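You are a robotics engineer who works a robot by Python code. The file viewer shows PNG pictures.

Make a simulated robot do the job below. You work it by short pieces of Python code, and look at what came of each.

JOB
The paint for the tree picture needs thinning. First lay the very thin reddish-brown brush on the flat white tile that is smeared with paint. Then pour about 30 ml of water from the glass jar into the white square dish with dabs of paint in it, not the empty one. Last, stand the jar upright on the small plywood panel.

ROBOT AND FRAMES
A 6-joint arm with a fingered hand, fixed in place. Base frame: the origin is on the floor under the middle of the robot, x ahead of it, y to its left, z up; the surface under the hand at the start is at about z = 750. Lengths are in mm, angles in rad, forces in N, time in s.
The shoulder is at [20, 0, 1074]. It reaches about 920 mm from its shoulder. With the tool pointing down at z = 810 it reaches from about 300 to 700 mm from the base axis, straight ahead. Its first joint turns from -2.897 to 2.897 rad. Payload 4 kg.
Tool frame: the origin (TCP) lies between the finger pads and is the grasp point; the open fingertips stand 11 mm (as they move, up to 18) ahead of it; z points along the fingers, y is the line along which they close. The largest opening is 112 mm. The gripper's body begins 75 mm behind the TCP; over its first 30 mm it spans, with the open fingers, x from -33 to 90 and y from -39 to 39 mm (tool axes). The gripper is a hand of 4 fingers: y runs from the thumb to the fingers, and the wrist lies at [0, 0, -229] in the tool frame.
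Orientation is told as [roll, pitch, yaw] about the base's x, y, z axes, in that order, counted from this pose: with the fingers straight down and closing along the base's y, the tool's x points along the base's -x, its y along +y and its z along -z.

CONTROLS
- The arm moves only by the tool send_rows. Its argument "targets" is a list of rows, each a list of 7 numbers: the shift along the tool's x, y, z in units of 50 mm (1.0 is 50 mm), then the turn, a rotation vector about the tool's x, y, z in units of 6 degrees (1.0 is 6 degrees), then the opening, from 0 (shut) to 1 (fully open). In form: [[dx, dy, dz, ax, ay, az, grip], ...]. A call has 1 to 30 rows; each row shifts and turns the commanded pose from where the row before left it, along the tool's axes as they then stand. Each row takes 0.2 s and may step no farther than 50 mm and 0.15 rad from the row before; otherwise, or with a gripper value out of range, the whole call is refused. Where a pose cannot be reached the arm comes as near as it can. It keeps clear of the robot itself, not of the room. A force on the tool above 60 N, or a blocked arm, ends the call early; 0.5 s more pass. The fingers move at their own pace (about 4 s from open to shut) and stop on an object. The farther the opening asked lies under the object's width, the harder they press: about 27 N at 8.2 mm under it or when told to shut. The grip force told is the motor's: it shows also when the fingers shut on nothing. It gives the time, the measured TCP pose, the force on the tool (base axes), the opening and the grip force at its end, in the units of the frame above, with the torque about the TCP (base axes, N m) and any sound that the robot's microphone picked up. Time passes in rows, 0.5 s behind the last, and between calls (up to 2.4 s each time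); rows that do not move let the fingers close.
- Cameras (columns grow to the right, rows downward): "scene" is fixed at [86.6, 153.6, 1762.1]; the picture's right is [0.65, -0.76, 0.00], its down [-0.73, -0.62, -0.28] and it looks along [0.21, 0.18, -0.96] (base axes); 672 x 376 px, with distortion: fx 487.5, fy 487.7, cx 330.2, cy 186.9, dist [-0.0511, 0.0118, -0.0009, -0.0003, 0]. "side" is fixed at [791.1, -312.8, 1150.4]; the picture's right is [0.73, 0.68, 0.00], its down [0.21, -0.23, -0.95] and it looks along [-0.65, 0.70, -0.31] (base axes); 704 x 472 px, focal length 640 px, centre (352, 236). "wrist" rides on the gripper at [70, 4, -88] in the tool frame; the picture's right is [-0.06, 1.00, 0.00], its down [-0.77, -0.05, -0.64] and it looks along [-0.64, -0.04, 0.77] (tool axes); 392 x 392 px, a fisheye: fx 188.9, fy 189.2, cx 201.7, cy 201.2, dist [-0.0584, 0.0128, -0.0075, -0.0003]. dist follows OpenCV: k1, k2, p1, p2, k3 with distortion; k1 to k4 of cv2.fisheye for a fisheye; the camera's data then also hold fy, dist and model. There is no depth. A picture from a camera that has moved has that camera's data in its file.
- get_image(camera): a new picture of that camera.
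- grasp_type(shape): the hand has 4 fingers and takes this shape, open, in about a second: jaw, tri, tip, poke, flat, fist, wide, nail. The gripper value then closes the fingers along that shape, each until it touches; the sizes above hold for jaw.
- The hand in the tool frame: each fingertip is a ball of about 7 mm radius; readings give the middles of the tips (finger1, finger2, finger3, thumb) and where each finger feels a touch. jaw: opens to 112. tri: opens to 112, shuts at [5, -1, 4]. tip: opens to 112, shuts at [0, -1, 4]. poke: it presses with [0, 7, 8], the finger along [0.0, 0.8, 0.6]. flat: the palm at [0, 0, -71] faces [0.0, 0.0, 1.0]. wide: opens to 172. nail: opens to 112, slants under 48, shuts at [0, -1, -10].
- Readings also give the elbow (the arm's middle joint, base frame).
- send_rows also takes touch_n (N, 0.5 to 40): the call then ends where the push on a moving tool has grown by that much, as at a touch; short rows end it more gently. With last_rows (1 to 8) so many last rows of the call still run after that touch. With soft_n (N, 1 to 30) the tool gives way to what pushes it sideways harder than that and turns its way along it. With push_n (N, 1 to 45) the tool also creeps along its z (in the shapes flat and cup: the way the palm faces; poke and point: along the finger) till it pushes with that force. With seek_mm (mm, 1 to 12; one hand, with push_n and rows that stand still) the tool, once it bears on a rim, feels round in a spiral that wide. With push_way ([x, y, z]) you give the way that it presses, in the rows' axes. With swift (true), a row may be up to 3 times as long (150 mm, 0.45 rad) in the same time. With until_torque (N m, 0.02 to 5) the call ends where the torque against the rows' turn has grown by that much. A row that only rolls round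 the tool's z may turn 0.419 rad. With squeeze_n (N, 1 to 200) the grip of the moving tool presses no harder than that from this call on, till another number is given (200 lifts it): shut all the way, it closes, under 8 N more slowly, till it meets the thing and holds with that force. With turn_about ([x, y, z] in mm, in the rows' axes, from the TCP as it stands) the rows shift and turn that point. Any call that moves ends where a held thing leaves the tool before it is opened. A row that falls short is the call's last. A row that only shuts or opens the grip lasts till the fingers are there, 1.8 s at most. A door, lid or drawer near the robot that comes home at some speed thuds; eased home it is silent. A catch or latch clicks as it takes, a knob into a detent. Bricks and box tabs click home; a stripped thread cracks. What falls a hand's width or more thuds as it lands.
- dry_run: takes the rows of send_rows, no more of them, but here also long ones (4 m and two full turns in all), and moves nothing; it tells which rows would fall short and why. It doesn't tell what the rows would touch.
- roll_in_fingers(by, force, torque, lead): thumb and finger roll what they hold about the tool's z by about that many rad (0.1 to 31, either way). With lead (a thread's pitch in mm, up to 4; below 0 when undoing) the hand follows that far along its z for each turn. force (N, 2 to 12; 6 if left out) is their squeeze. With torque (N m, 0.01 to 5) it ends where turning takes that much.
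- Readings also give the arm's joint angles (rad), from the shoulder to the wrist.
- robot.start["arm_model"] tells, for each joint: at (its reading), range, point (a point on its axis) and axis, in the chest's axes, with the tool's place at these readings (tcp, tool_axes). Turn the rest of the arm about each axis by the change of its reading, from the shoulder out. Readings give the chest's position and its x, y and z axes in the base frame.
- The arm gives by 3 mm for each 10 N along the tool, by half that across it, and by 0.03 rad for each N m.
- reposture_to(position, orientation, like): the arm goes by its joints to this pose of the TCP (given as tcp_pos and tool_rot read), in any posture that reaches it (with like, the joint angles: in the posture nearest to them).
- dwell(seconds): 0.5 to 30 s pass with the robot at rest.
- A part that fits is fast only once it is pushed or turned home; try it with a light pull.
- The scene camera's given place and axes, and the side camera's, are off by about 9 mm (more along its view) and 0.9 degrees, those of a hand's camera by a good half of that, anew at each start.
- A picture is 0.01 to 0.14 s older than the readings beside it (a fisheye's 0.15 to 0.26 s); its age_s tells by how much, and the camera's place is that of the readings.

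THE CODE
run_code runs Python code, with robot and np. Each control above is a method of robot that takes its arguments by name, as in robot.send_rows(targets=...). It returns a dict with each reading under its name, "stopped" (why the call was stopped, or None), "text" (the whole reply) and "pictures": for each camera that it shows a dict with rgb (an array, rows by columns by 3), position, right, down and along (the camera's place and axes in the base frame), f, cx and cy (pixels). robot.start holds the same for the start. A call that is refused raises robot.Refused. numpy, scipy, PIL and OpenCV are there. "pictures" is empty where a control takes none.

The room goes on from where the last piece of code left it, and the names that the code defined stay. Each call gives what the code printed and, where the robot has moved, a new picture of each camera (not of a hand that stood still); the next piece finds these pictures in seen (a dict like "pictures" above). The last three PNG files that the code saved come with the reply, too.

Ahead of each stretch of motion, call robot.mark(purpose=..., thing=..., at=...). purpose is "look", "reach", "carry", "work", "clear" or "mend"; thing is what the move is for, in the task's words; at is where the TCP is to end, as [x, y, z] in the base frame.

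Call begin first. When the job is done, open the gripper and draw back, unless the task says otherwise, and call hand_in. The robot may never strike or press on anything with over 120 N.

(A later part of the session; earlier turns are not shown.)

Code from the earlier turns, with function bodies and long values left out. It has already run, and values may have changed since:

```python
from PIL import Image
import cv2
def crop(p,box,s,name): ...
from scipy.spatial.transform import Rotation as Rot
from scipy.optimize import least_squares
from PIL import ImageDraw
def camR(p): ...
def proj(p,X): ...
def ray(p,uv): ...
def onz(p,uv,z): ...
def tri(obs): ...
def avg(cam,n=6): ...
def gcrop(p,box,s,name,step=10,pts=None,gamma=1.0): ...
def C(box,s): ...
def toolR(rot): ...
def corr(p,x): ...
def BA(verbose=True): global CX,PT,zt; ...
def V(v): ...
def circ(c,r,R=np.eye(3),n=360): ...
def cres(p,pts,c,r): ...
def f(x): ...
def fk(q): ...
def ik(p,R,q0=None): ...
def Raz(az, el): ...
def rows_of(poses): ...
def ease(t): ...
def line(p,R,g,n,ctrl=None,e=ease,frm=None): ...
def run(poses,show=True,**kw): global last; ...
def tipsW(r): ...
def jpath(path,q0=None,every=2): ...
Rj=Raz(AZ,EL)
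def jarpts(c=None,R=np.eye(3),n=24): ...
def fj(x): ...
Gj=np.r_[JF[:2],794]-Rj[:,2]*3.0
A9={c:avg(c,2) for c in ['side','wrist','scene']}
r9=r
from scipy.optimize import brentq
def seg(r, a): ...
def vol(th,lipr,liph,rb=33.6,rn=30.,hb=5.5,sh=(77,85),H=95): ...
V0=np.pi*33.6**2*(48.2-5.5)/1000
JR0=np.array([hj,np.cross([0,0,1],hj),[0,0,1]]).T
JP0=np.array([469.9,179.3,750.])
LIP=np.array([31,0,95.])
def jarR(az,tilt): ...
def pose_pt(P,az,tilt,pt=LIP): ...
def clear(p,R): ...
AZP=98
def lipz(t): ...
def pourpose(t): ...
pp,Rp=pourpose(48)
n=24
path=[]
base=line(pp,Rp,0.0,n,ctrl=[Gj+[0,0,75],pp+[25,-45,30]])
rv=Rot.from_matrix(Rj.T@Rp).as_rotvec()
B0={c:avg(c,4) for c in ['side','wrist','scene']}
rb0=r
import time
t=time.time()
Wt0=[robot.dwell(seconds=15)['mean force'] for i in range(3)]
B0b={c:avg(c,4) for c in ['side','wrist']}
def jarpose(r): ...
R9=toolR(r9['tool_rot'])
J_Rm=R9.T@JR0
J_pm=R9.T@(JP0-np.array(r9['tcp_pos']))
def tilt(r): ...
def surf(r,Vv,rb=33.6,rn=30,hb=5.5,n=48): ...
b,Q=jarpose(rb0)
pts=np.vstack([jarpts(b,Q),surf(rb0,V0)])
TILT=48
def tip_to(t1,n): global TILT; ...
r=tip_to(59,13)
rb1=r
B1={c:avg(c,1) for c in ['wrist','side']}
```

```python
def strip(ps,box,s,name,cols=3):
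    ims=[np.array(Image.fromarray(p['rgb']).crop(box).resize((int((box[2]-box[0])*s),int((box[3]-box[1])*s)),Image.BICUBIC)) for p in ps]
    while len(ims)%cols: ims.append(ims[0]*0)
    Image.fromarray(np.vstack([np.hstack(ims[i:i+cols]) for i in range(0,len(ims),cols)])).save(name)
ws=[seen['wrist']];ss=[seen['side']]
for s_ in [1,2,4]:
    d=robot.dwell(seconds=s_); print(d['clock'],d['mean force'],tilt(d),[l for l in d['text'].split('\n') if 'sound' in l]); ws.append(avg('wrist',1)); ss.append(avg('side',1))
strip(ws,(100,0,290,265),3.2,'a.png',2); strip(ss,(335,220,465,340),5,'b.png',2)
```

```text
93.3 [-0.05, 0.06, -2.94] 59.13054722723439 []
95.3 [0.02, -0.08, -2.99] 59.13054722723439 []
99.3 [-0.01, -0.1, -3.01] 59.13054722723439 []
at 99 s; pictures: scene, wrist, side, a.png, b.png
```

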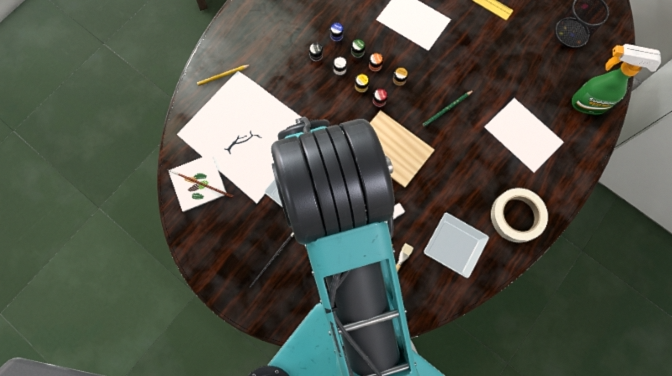

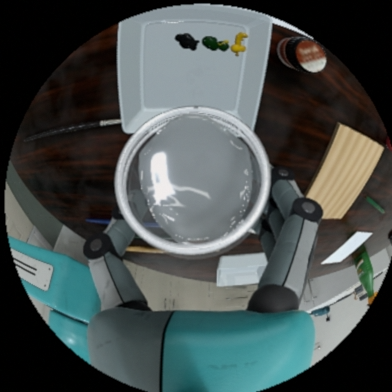

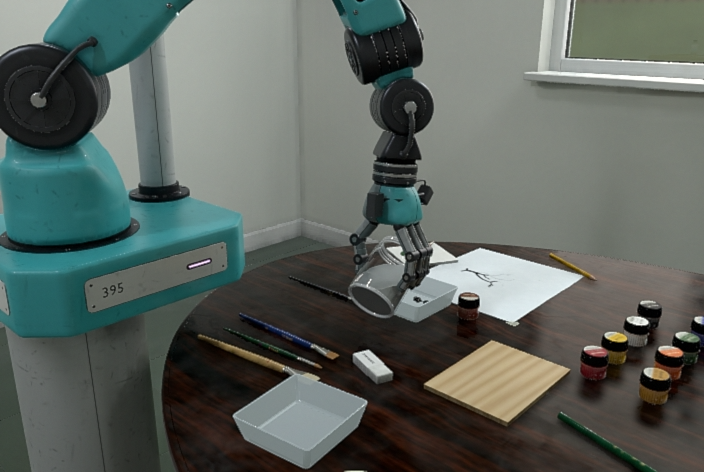

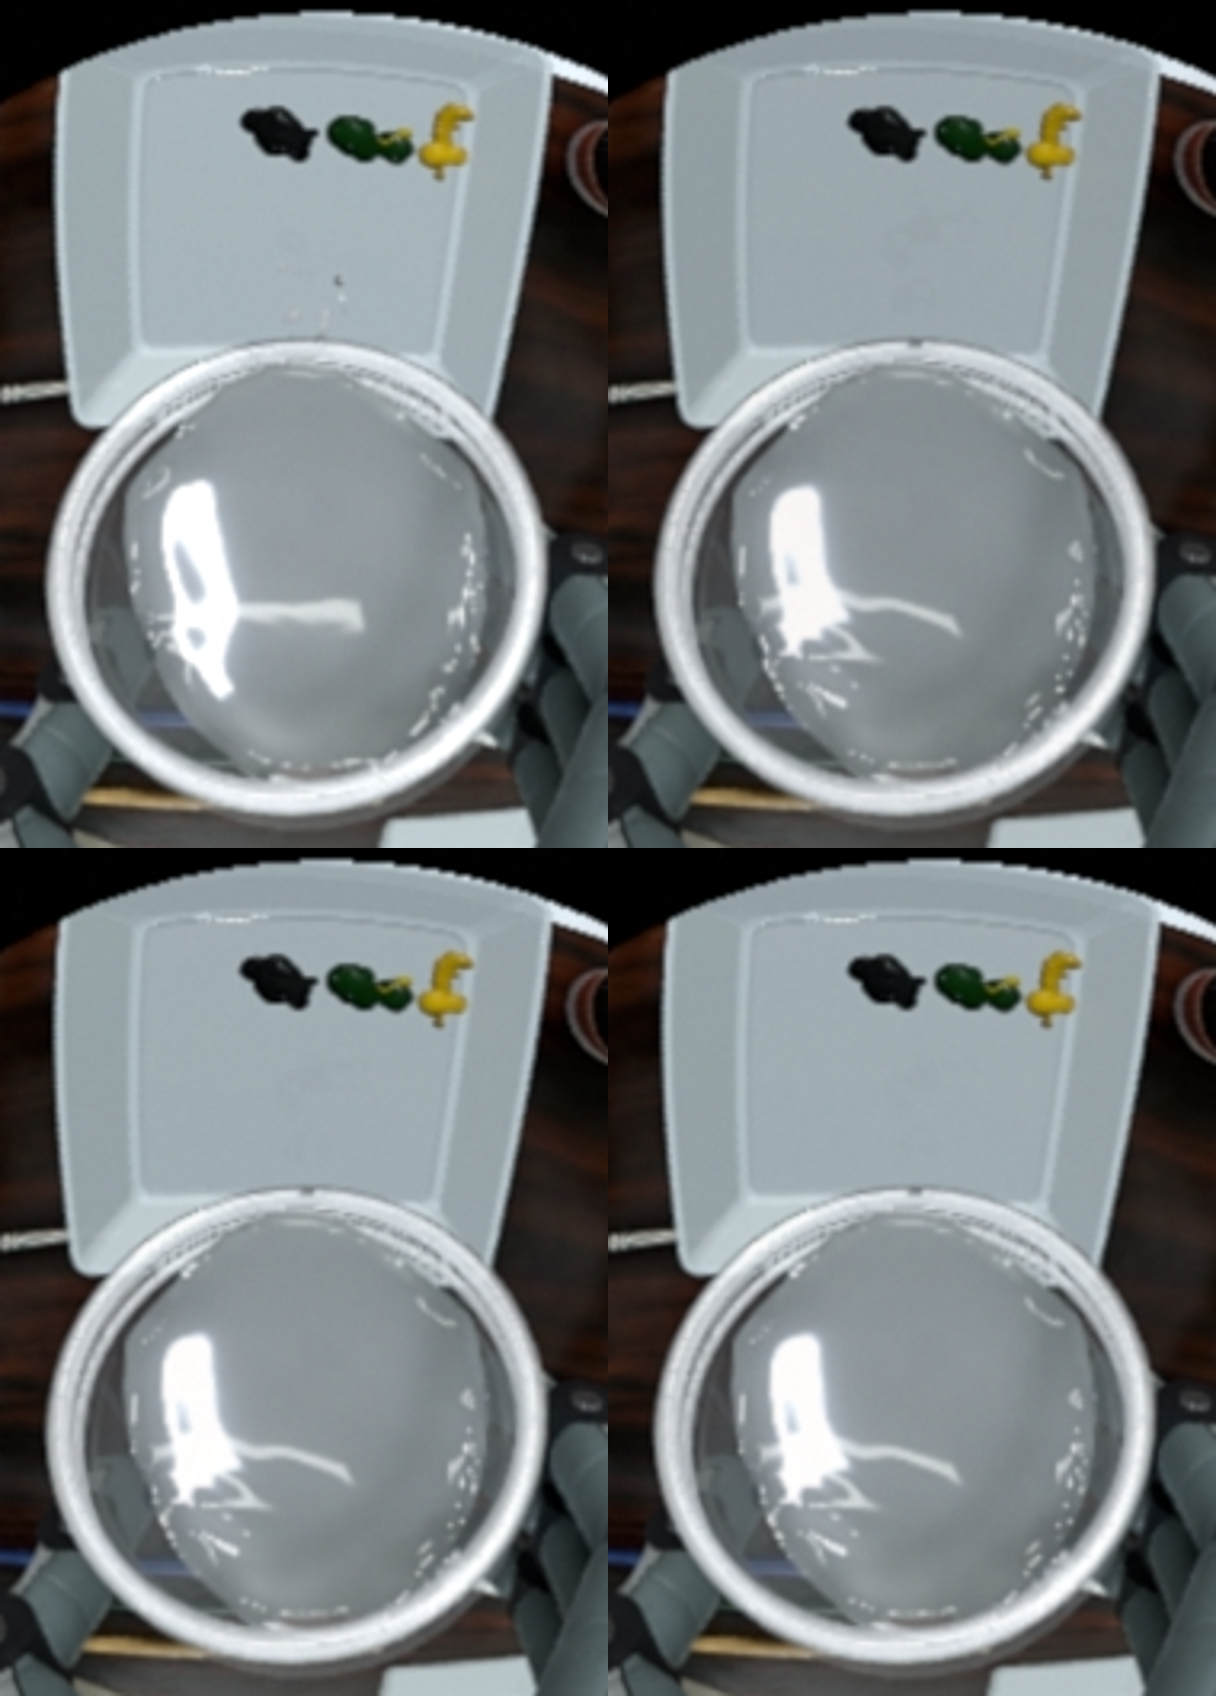

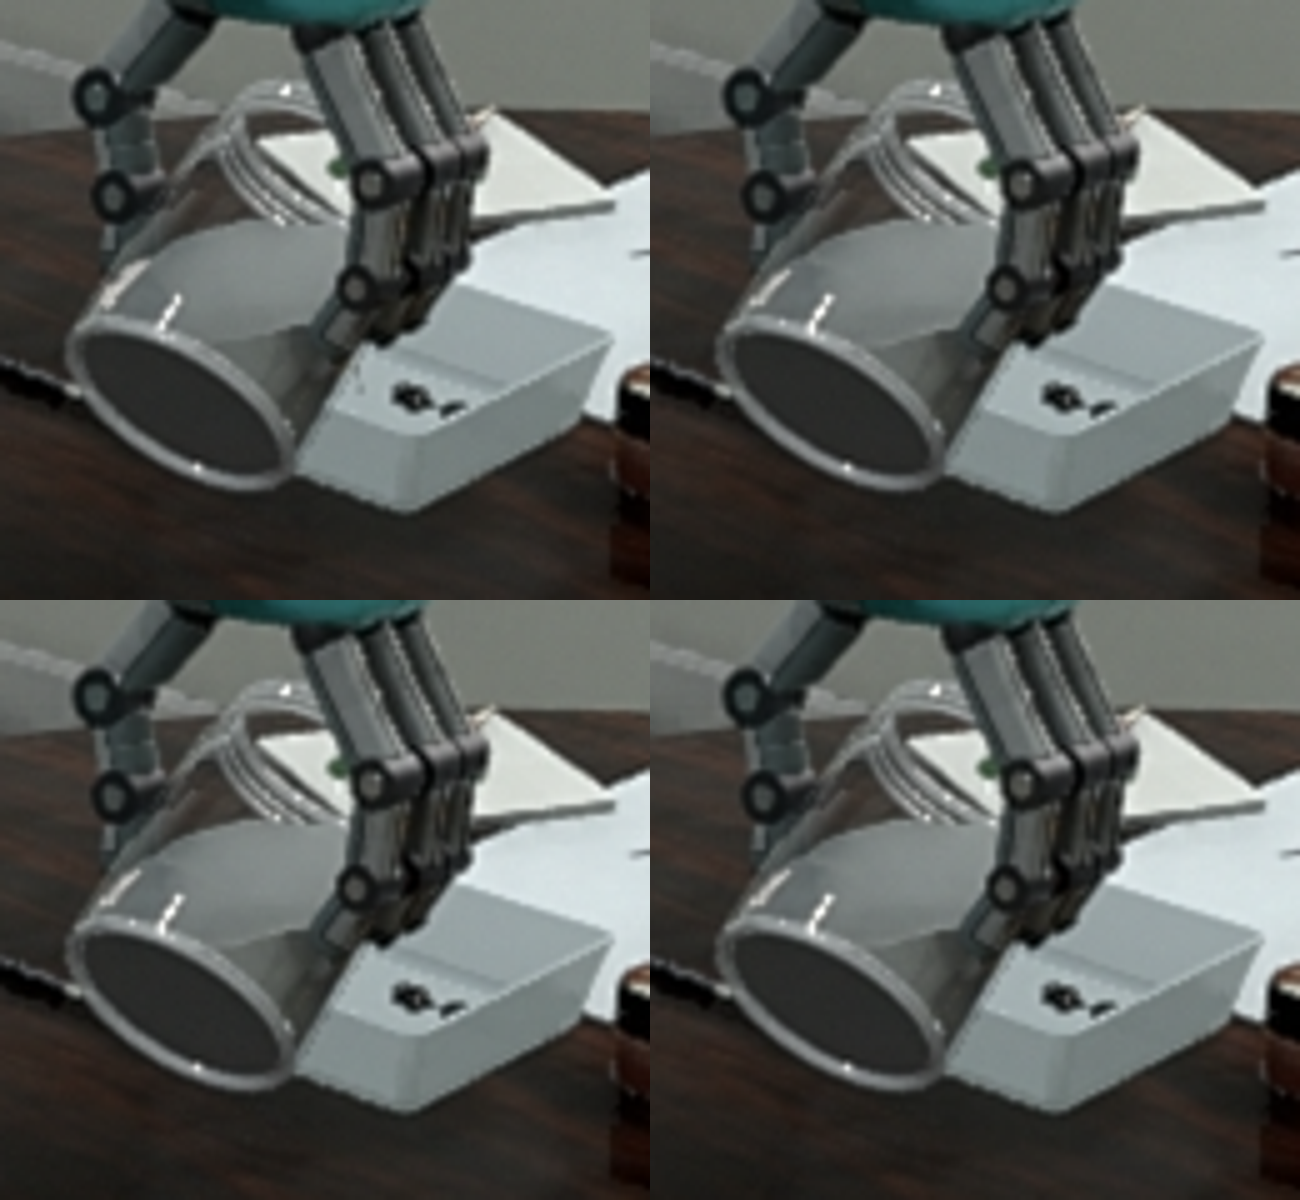

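```python
r=tip_to(62.5,7); rb2=r
ws=[avg('wrist',1)];ss=[avg('side',1)]
for s_ in [1,2,3]:
    d=robot.dwell(seconds=s_); print(d['clock'],d['mean force'],tilt(d),[l for l in d['text'].split('\n') if 'sound' in l]); ws.append(avg('wrist',1)); ss.append(avg('side',1))
strip(ws,(100,0,290,265),3.2,'a.png',2); strip(ss,(335,220,465,340),5,'b.png',2)
```

```text
stopped None err [-0.85 -0.27  0.47] [-0.14  0.19  0.16]
tilt 62.39541662008509 None 100.8
102.0 [-0.18, 0.01, -3.14] 62.39541662008509 []
104.3 [0.14, -0.03, -2.85] 62.39541662008509 []
107.5 [0.05, 0.03, -3.02] 62.39541662008509 []
at 107 s; pictures: scene, wrist, side, a.png, b.png
```

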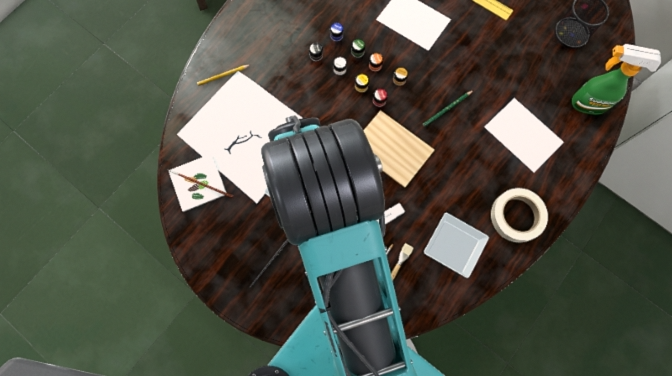

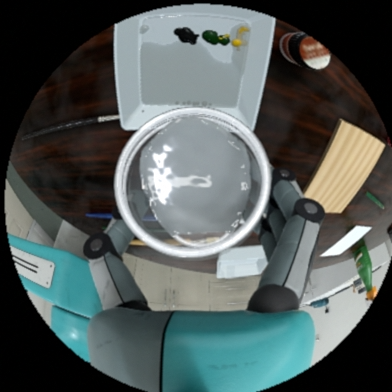

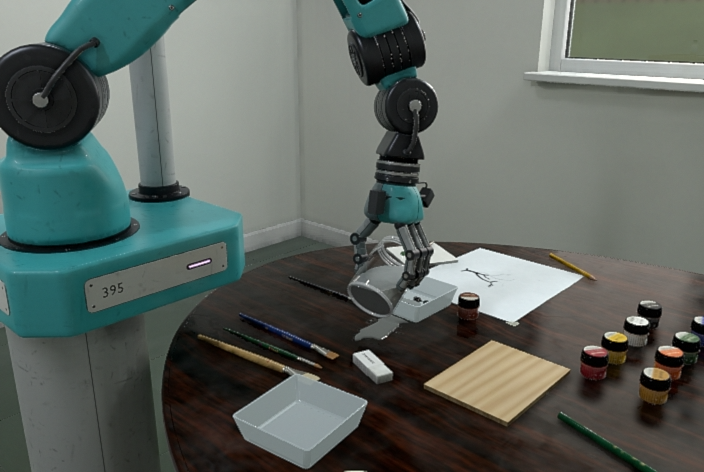

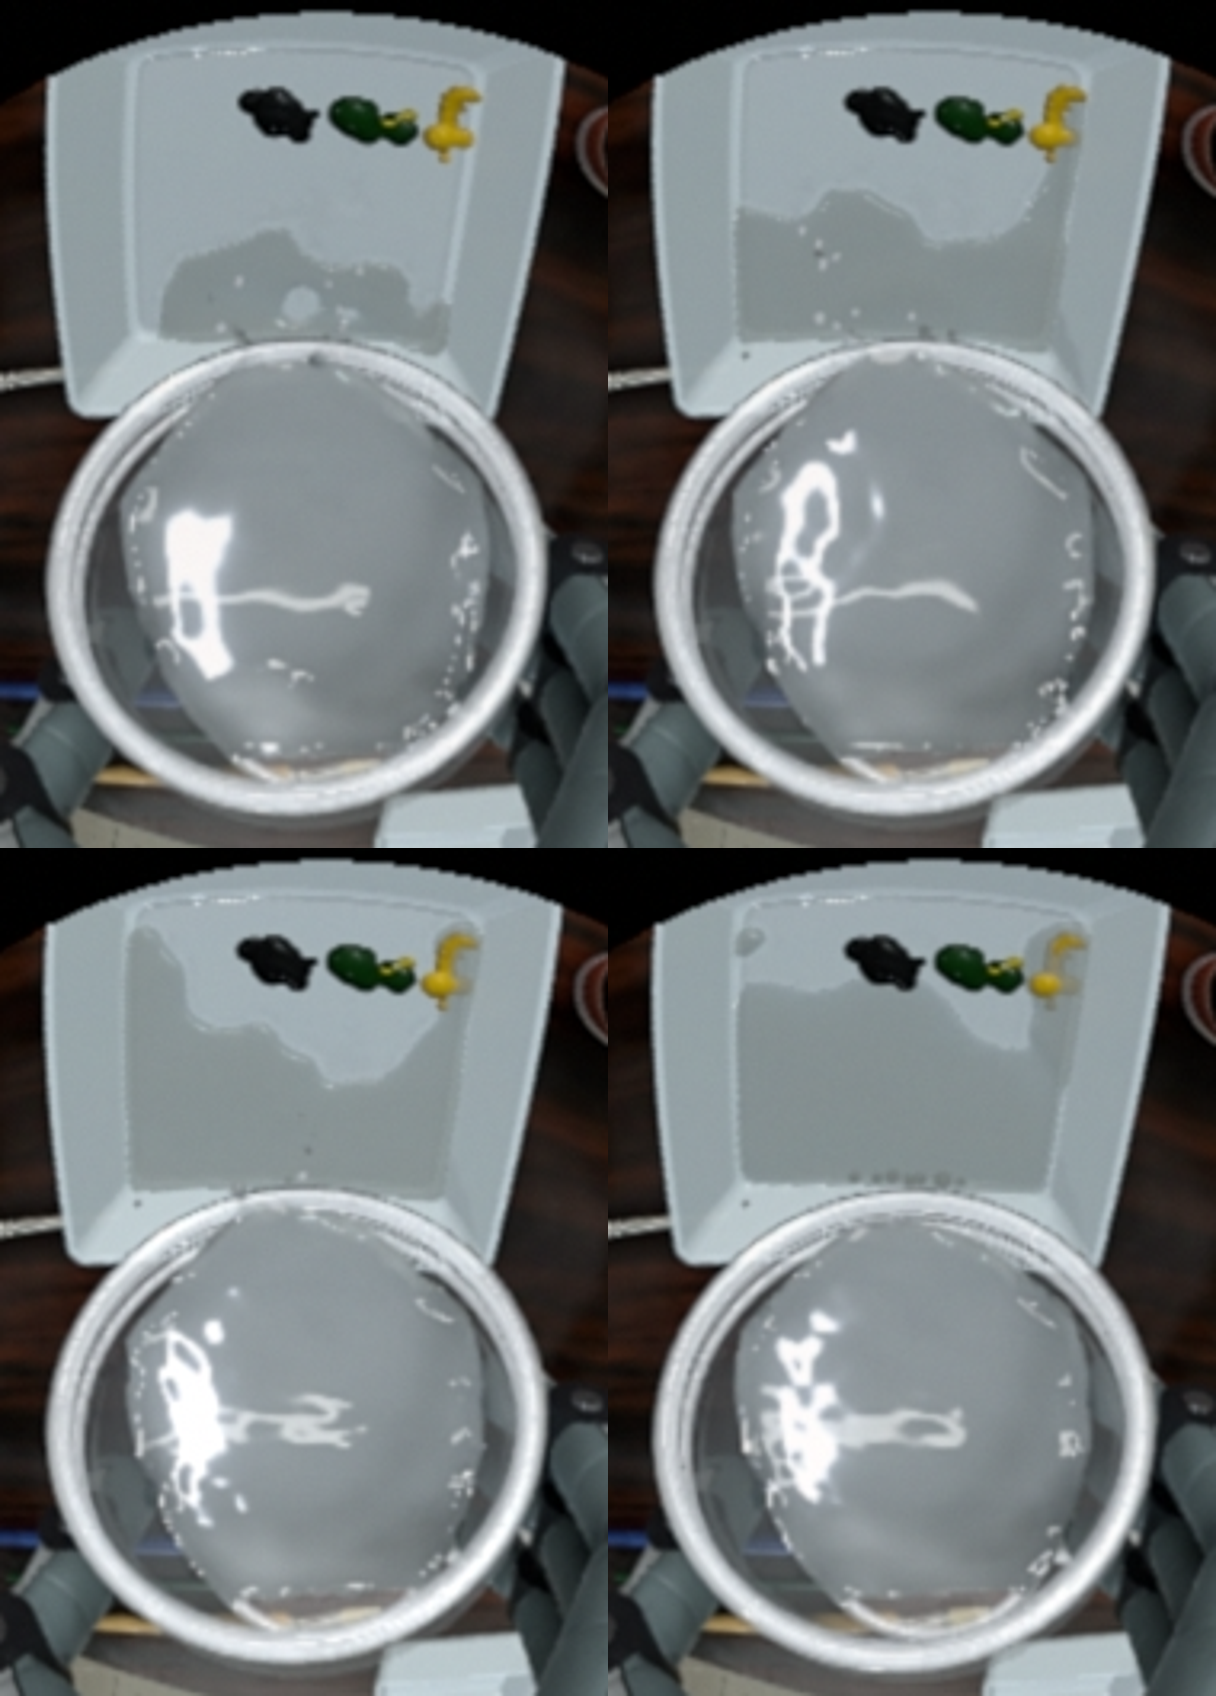

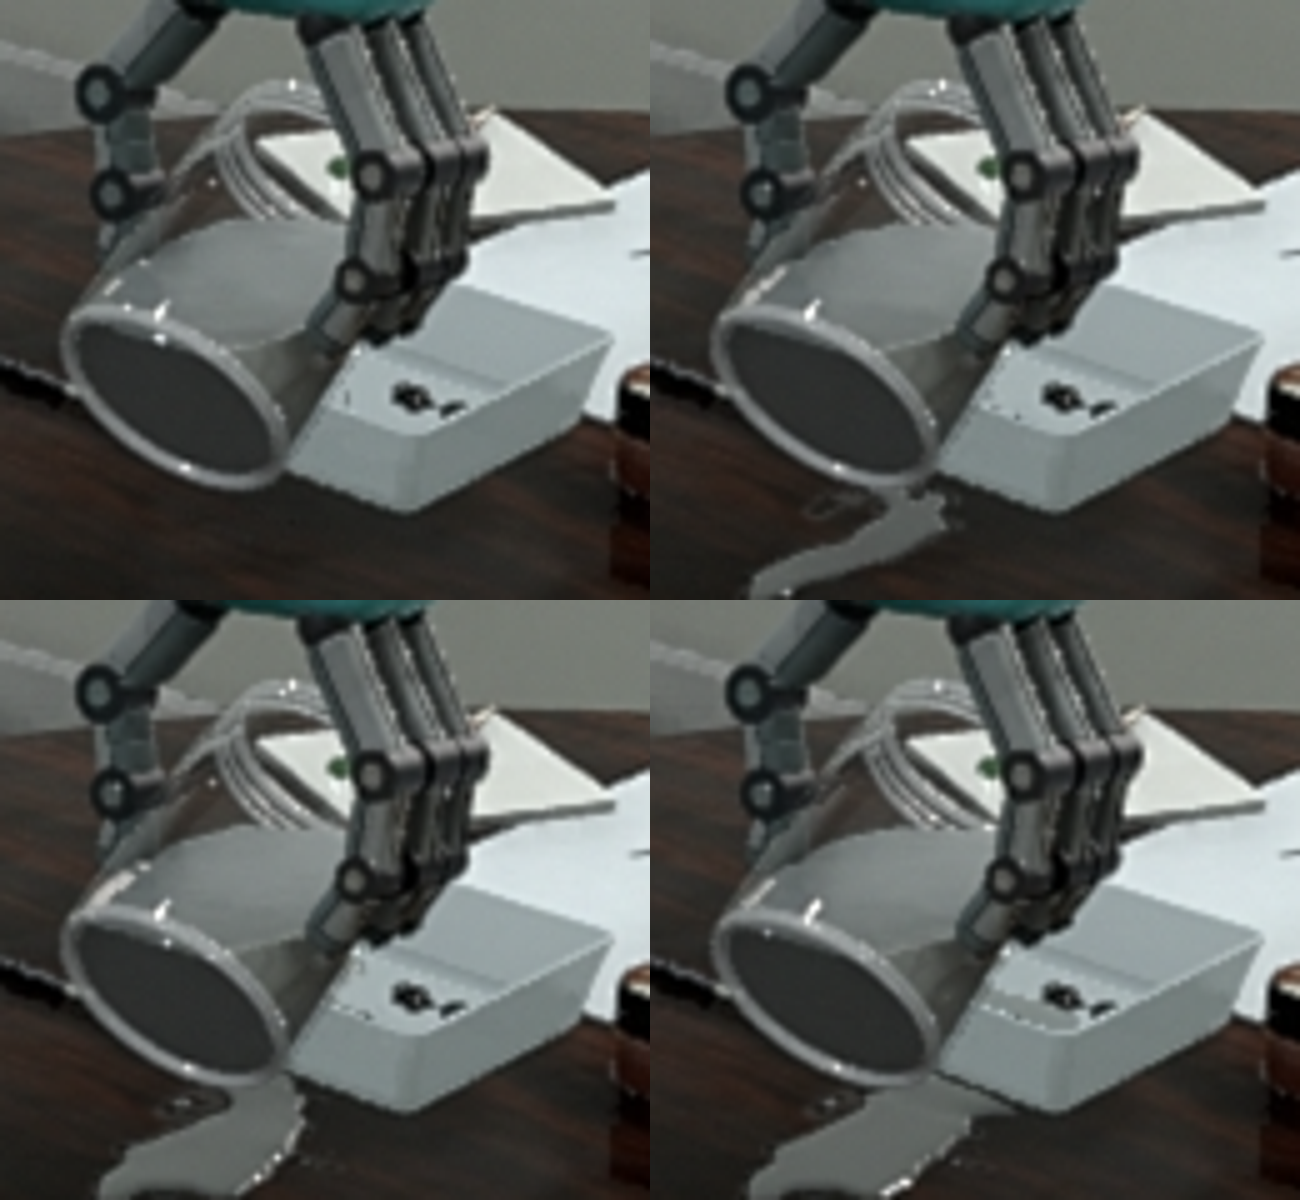

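```python
B2={c:avg(c,3) for c in ['side','wrist']}
gcrop(B2['side'],(335,255,465,355),10,'a.png',10,gamma=.7)
gcrop(ss[1],(335,255,465,355),10,'b.png',10,gamma=.7)
def ortho(p,z,xr,yr,s=5):
    xs=np.arange(xr[0],xr[1],1/s);ys=np.arange(yr[1],yr[0],-1/s);X,Y=np.meshgrid(xs,ys)
    uv=proj(p,np.c_[X.ravel(),Y.ravel(),np.full(X.size,z)]).astype(np.float32)-0.5
    im=Image.fromarray(cv2.remap(p['rgb'],uv[:,0].reshape(X.shape),uv[:,1].reshape(X.shape),cv2.INTER_CUBIC));d=ImageDraw.Draw(im)
    for x in range(xr[0],xr[1],20): d.text(((x-xr[0])*s,2),'|'+str(x),fill=(255,0,255))
    for y in range(yr[0],yr[1],20): d.text((0,(yr[1]-y)*s-5),'-'+str(y),fill=(255,0,255))
    return np.array(im)
Image.fromarray(np.hstack([ortho(corr(B2['side'],CX['side']),751,(200,360),(200,460),4),ortho(corr(B2['wrist'],CX['wrist']),754,(200,360),(200,460),4)])).save('c.png')
b,Q=jarpose(rb2); print('lip',b+Q@LIP,'low edge',b+Q@[36,0,0])
print([robot.dwell(seconds=15)['mean force'] for i in range(1)])
```

```text
lip [265.39 371.95 817.99] low edge [276.32 290.81 769.54]
[[0.06, -0.07, -2.95]]
at 122 s; pictures: scene, wrist, side, a.png, b.png, c.png
```

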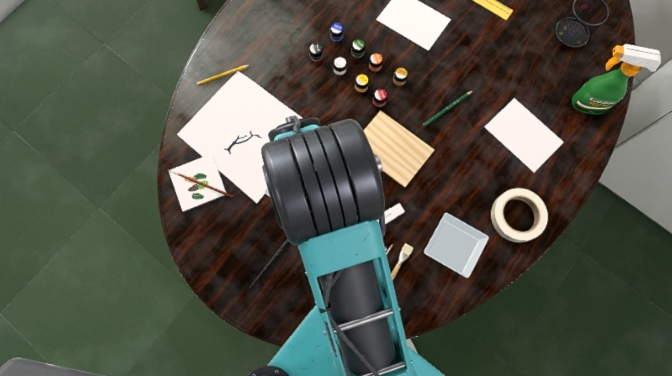

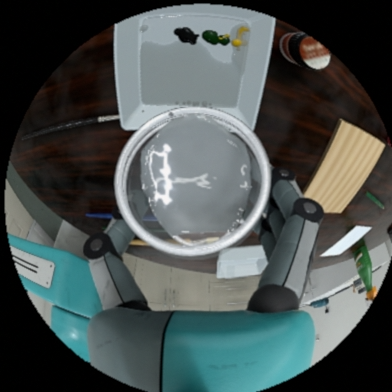

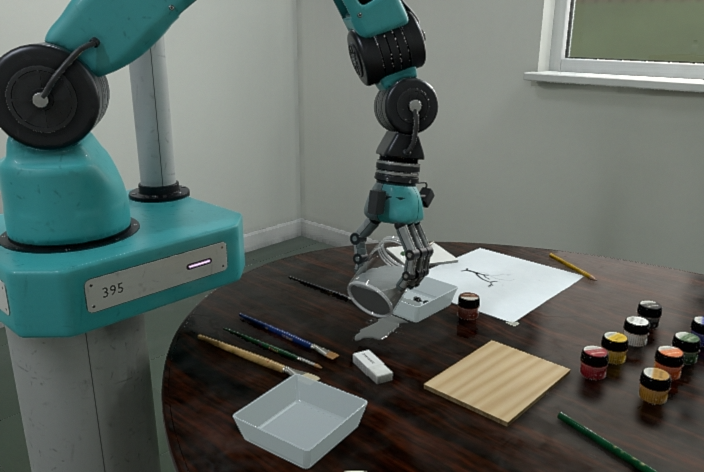

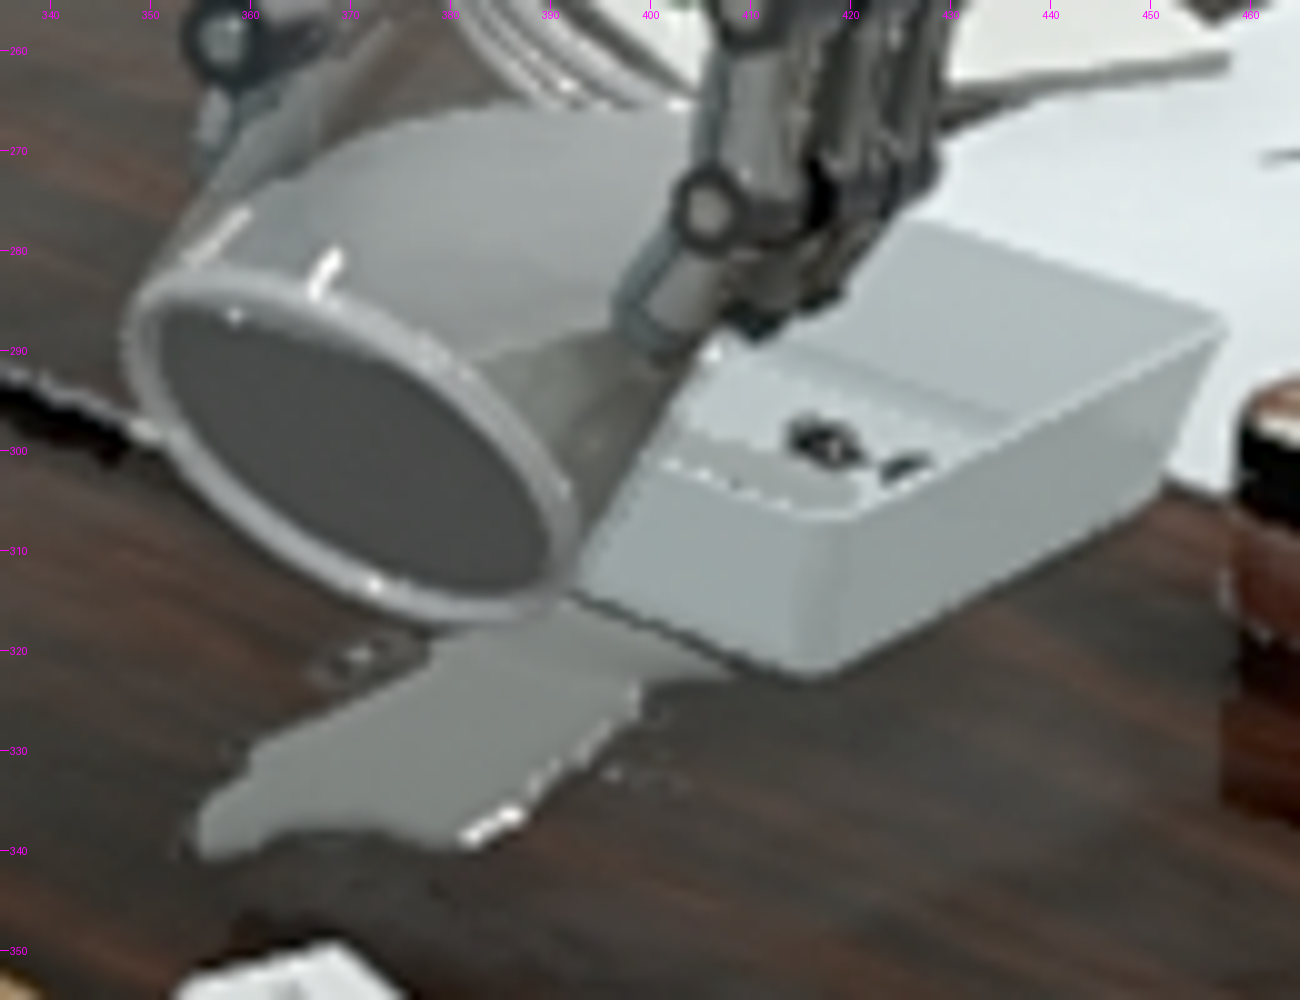

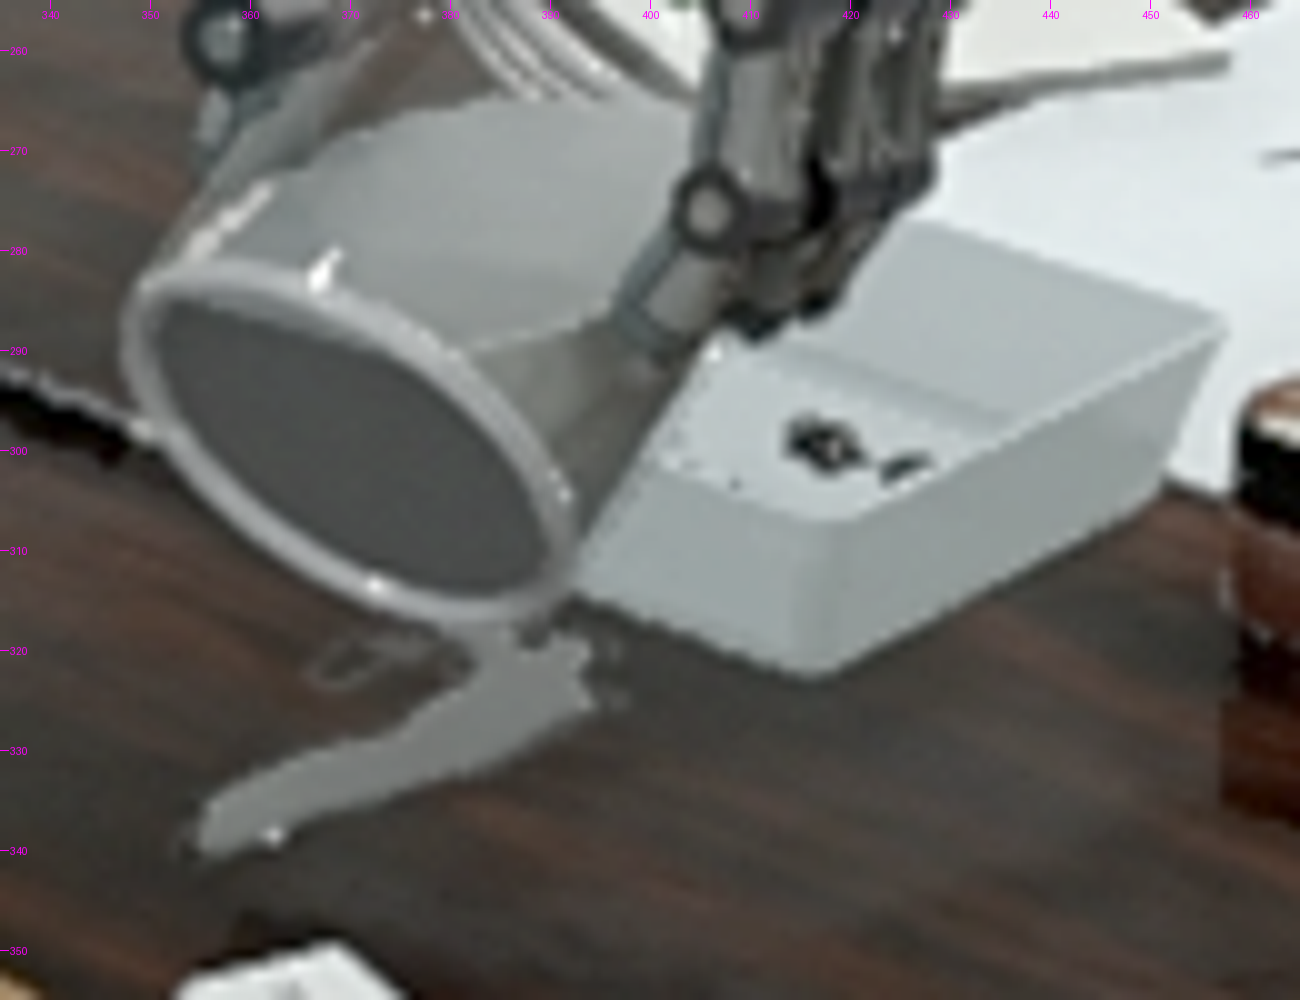

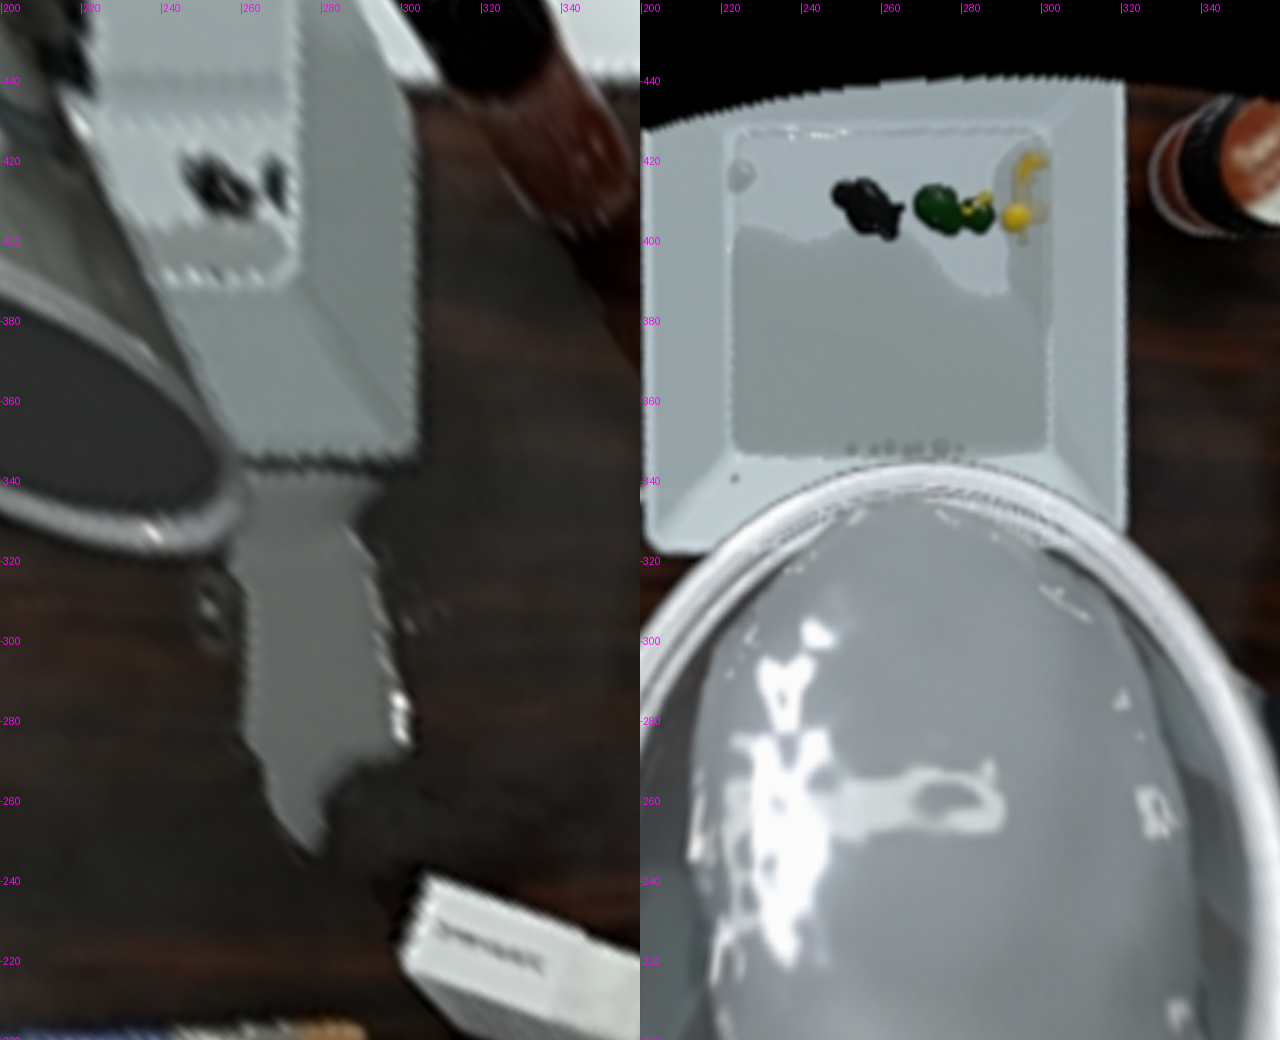

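```python
B2b={c:avg(c,3) for c in ['side','wrist']}
def pudarea(p):
    o=ortho(corr(p,CX['side']),751,(200,360),(200,460),4).astype(float); sub=o[(460-340)*4:(460-243)*4,(257-200)*4:(320-200)*4,1]
    return (sub>0.5*(np.percentile(sub,10)+np.percentile(sub,85))).sum()/16
print(pudarea(B2['side']),pudarea(B2b['side']))
strip([B2['side'],B2b['side']],(335,255,465,355),5,'a.png',2)
gcrop(B2b['wrist'],(100,0,300,270),5.5,'b.png',10)
if pudarea(B2b['side'])<1.04*pudarea(B2['side']):
    Wt2=[robot.dwell(seconds=20)['mean force'] for i in range(2)]; print(Wt2)
    B2c={c:avg(c,3) for c in ['side','wrist']}; print(pudarea(B2c['side']))
    strip([B1['wrist'],B2['wrist'],B2b['wrist'],B2c['wrist']],(140,200,250,260),6,'c.png',2)
```

```text
2849.25 2848.0
[[0.0, 0.07, -2.96], [0.02, -0.04, -2.88]]
2849.5
at 162 s; pictures: scene, wrist, side, a.png, b.png, c.png
```

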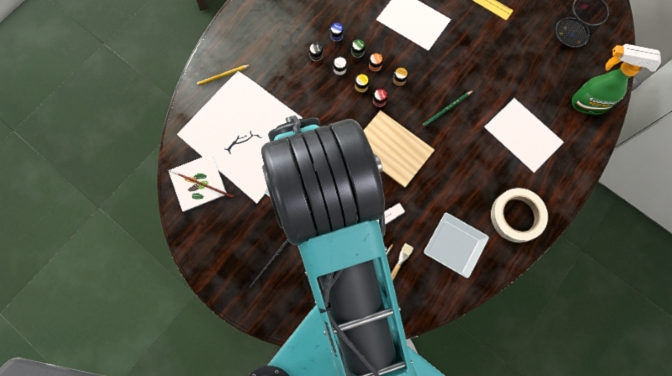

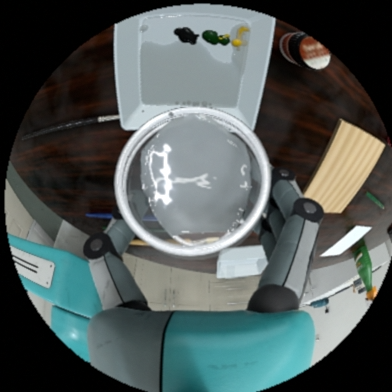

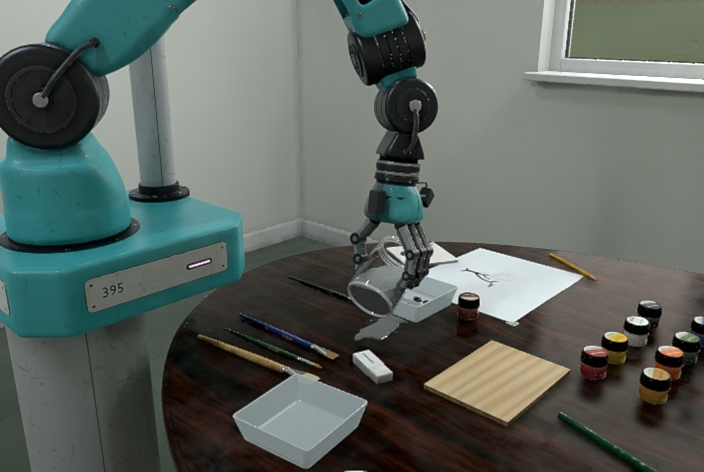

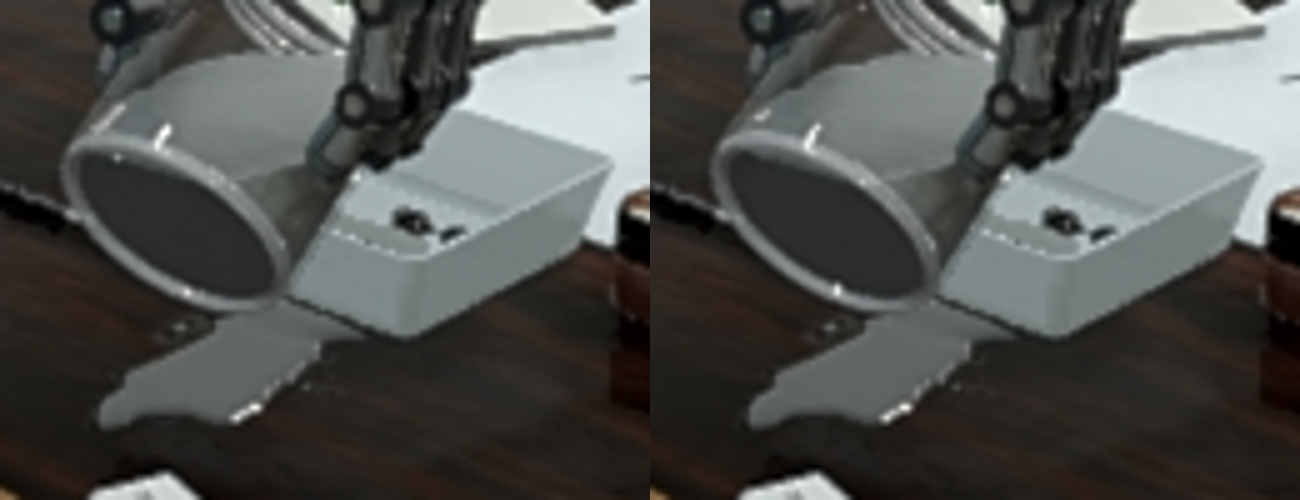

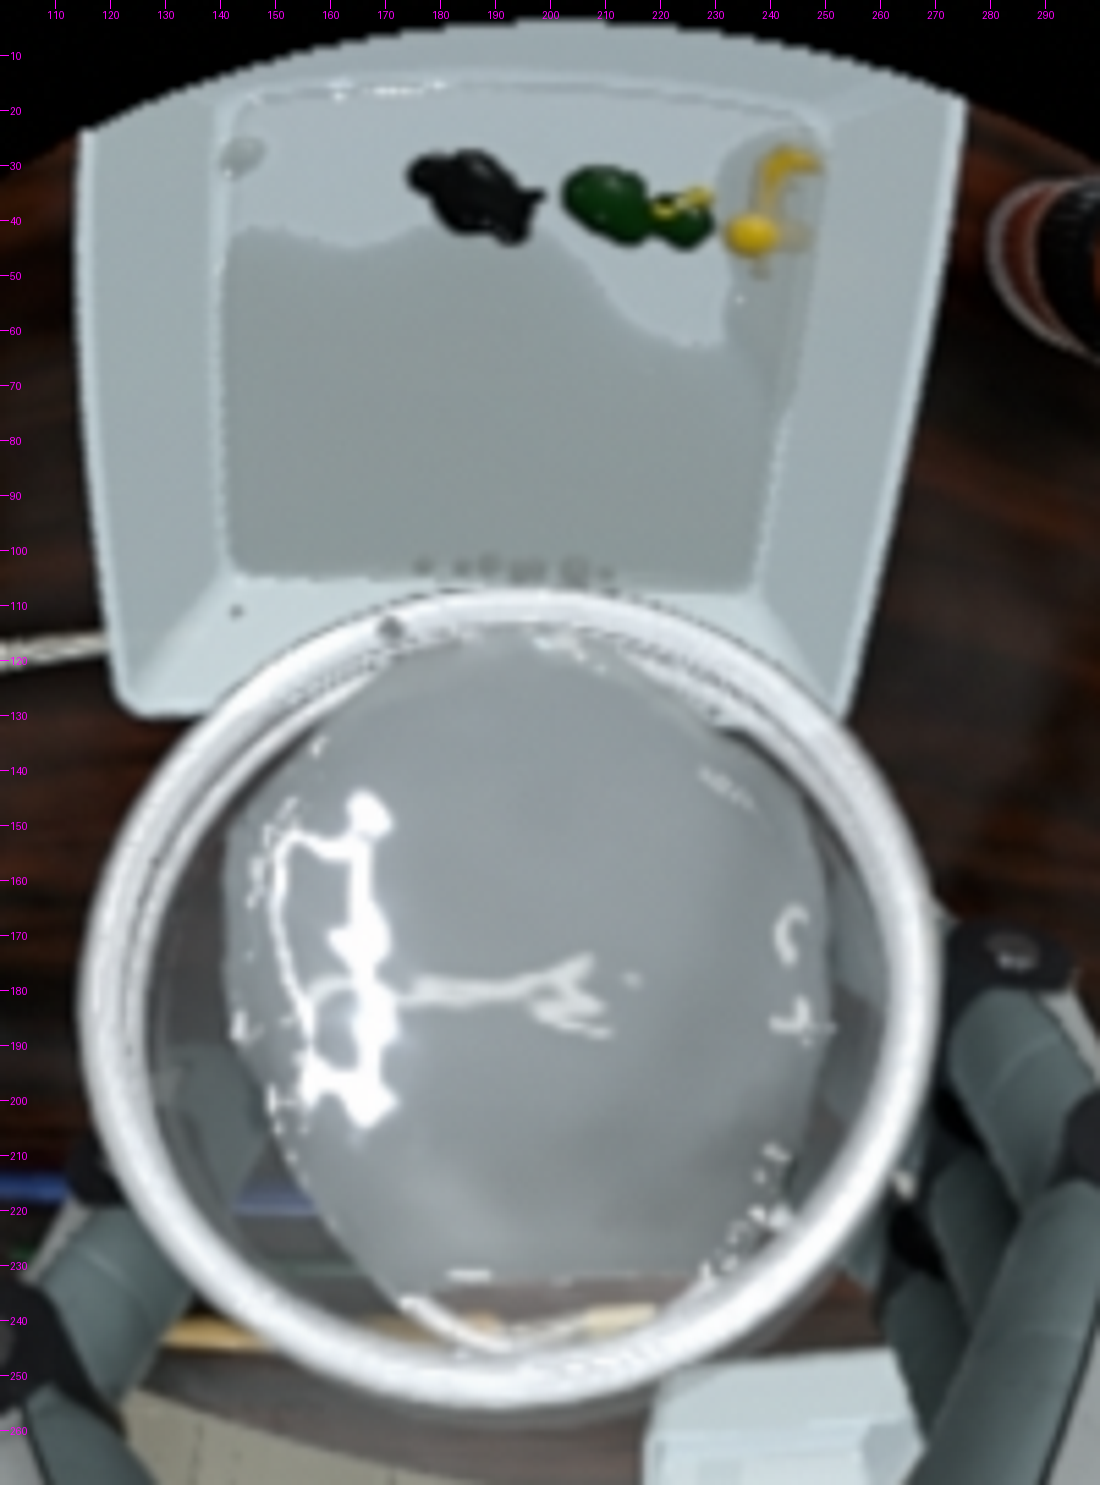

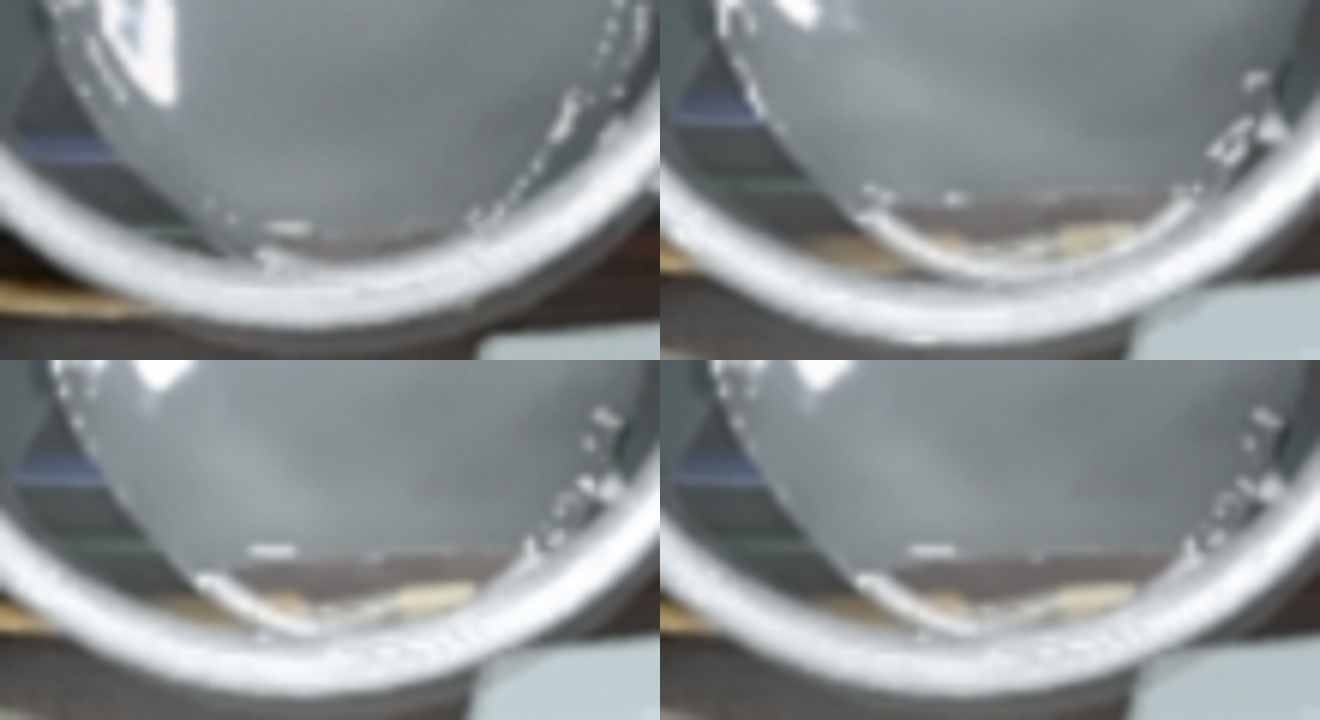

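```python
# camera in jar frame from the upright picture (rim outer edge and water circle)
w9=C((100,90),6)
rim9=[w9(*q) for q in [(580,91),(400,117),(250,204),(130,360),(86,545),(130,730),(250,870),(400,950),(565,980),(740,945),(880,850),(985,690),(1023,520),(975,330),(860,192),(720,113)]]
wat9=[w9(*q) for q in [(600,348),(480,371),(380,429),(300,540),(274,650),(305,785),(385,888),(720,372),(820,445),(875,520),(903,660)]]
pw=corr(A9['wrist'],CX['wrist']); pj=dict(pw); pj['position']=JR0.T@(pw['position']-JP0)
for k in ['right','down','along']: pj[k]=JR0.T@pw[k]
def f(x):
    p=dict(pj);p['position']=pj['position']+x[:3]
    return np.r_[cres(p,rim9,np.array([0,0,93.5]),32.3),cres(p,wat9,np.array([x[4],x[5],x[3]]),33.55)]
s=least_squares(f,[0,0,0,48,0,0]); print(s.x,s.fun.std()); pj['position']=pj['position']+s.x[:3]; print(pj['position'])
PIV=np.array([0,0,44.])
def camj(dt):
    Q=Rot.from_euler('y',dt,degrees=True).as_matrix(); p=dict(pj); p['position']=PIV+Q.T@(pj['position']-PIV)
    for k in ['right','down','along']: p[k]=Q.T@pj[k]
    return p
def backedge(p):
    pr=p['rgb'][244:264,186:200].astype(float).mean((1,2)); g=-np.diff(pr); i=g.argmax(); w=g[i-1:i+2]; return 244+1+(np.arange(i-1,i+2)*w).sum()/w.sum()
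k=(proj(camj(1),[-32.3,0,93.5])-proj(camj(0),[-32.3,0,93.5]))[0,1]
def slip(p): return (backedge(p)-backedge(A9['wrist']))/k
def volchord(p,r,uv):
    dt=slip(p); th=tilt(r)+dt; x=onz(camj(dt),uv,5.5)[0]; return dt,th,x,vol(th,x,5.5), 5.5+(30-x)*np.tan(np.radians(th))
for nm,p,r_,uv in [('B1',B1['wrist'],rb1,(200,239.2)),('w0',ws[0],rb2,(200,235.3)),('w1',ws[1],rb2,(200,233.6)),('w2',ws[2],rb2,(200,231.7)),('B2',B2['wrist'],rb2,(200,233.2)),('B2c',B2c['wrist'],rb2,(200,233.0))]: print(nm,np.array(volchord(p,r_,uv)))
print(slip(B0['wrist']),slip(B0b['wrist']))
strip([B1['wrist'],ws[0],ws[1],ws[2],B2['wrist'],B2c['wrist']],(150,220,250,260),7,'a.png',2)
strip(ss[:3]+[B1['side']],(360,285,430,335),10,'b.png',2)
strip(ws[:3]+[B1['wrist']],(135,50,255,135),6,'c.png',2)
```

```text
[ 1.09 -0.34  1.3  46.84  0.88 -0.23] 0.2880027658527215
[-29.78  -6.5  160.15]
B1 [ -0.46  58.67 -25.25 146.09  96.26]
w0 [ -0.43  61.96 -22.01 146.16 103.16]
w1 [ -0.44  61.96 -20.61 138.73 100.52]
w2 [ -0.43  61.96 -19.04 130.51  97.58]
B2 [ -1.68  60.71 -21.1  135.1   96.61]
B2c [ -1.15  61.25 -20.58 135.04  97.68]
-0.7647580285460571 -0.30490954242504165
at 162 s; pictures: a.png, b.png, c.png
```

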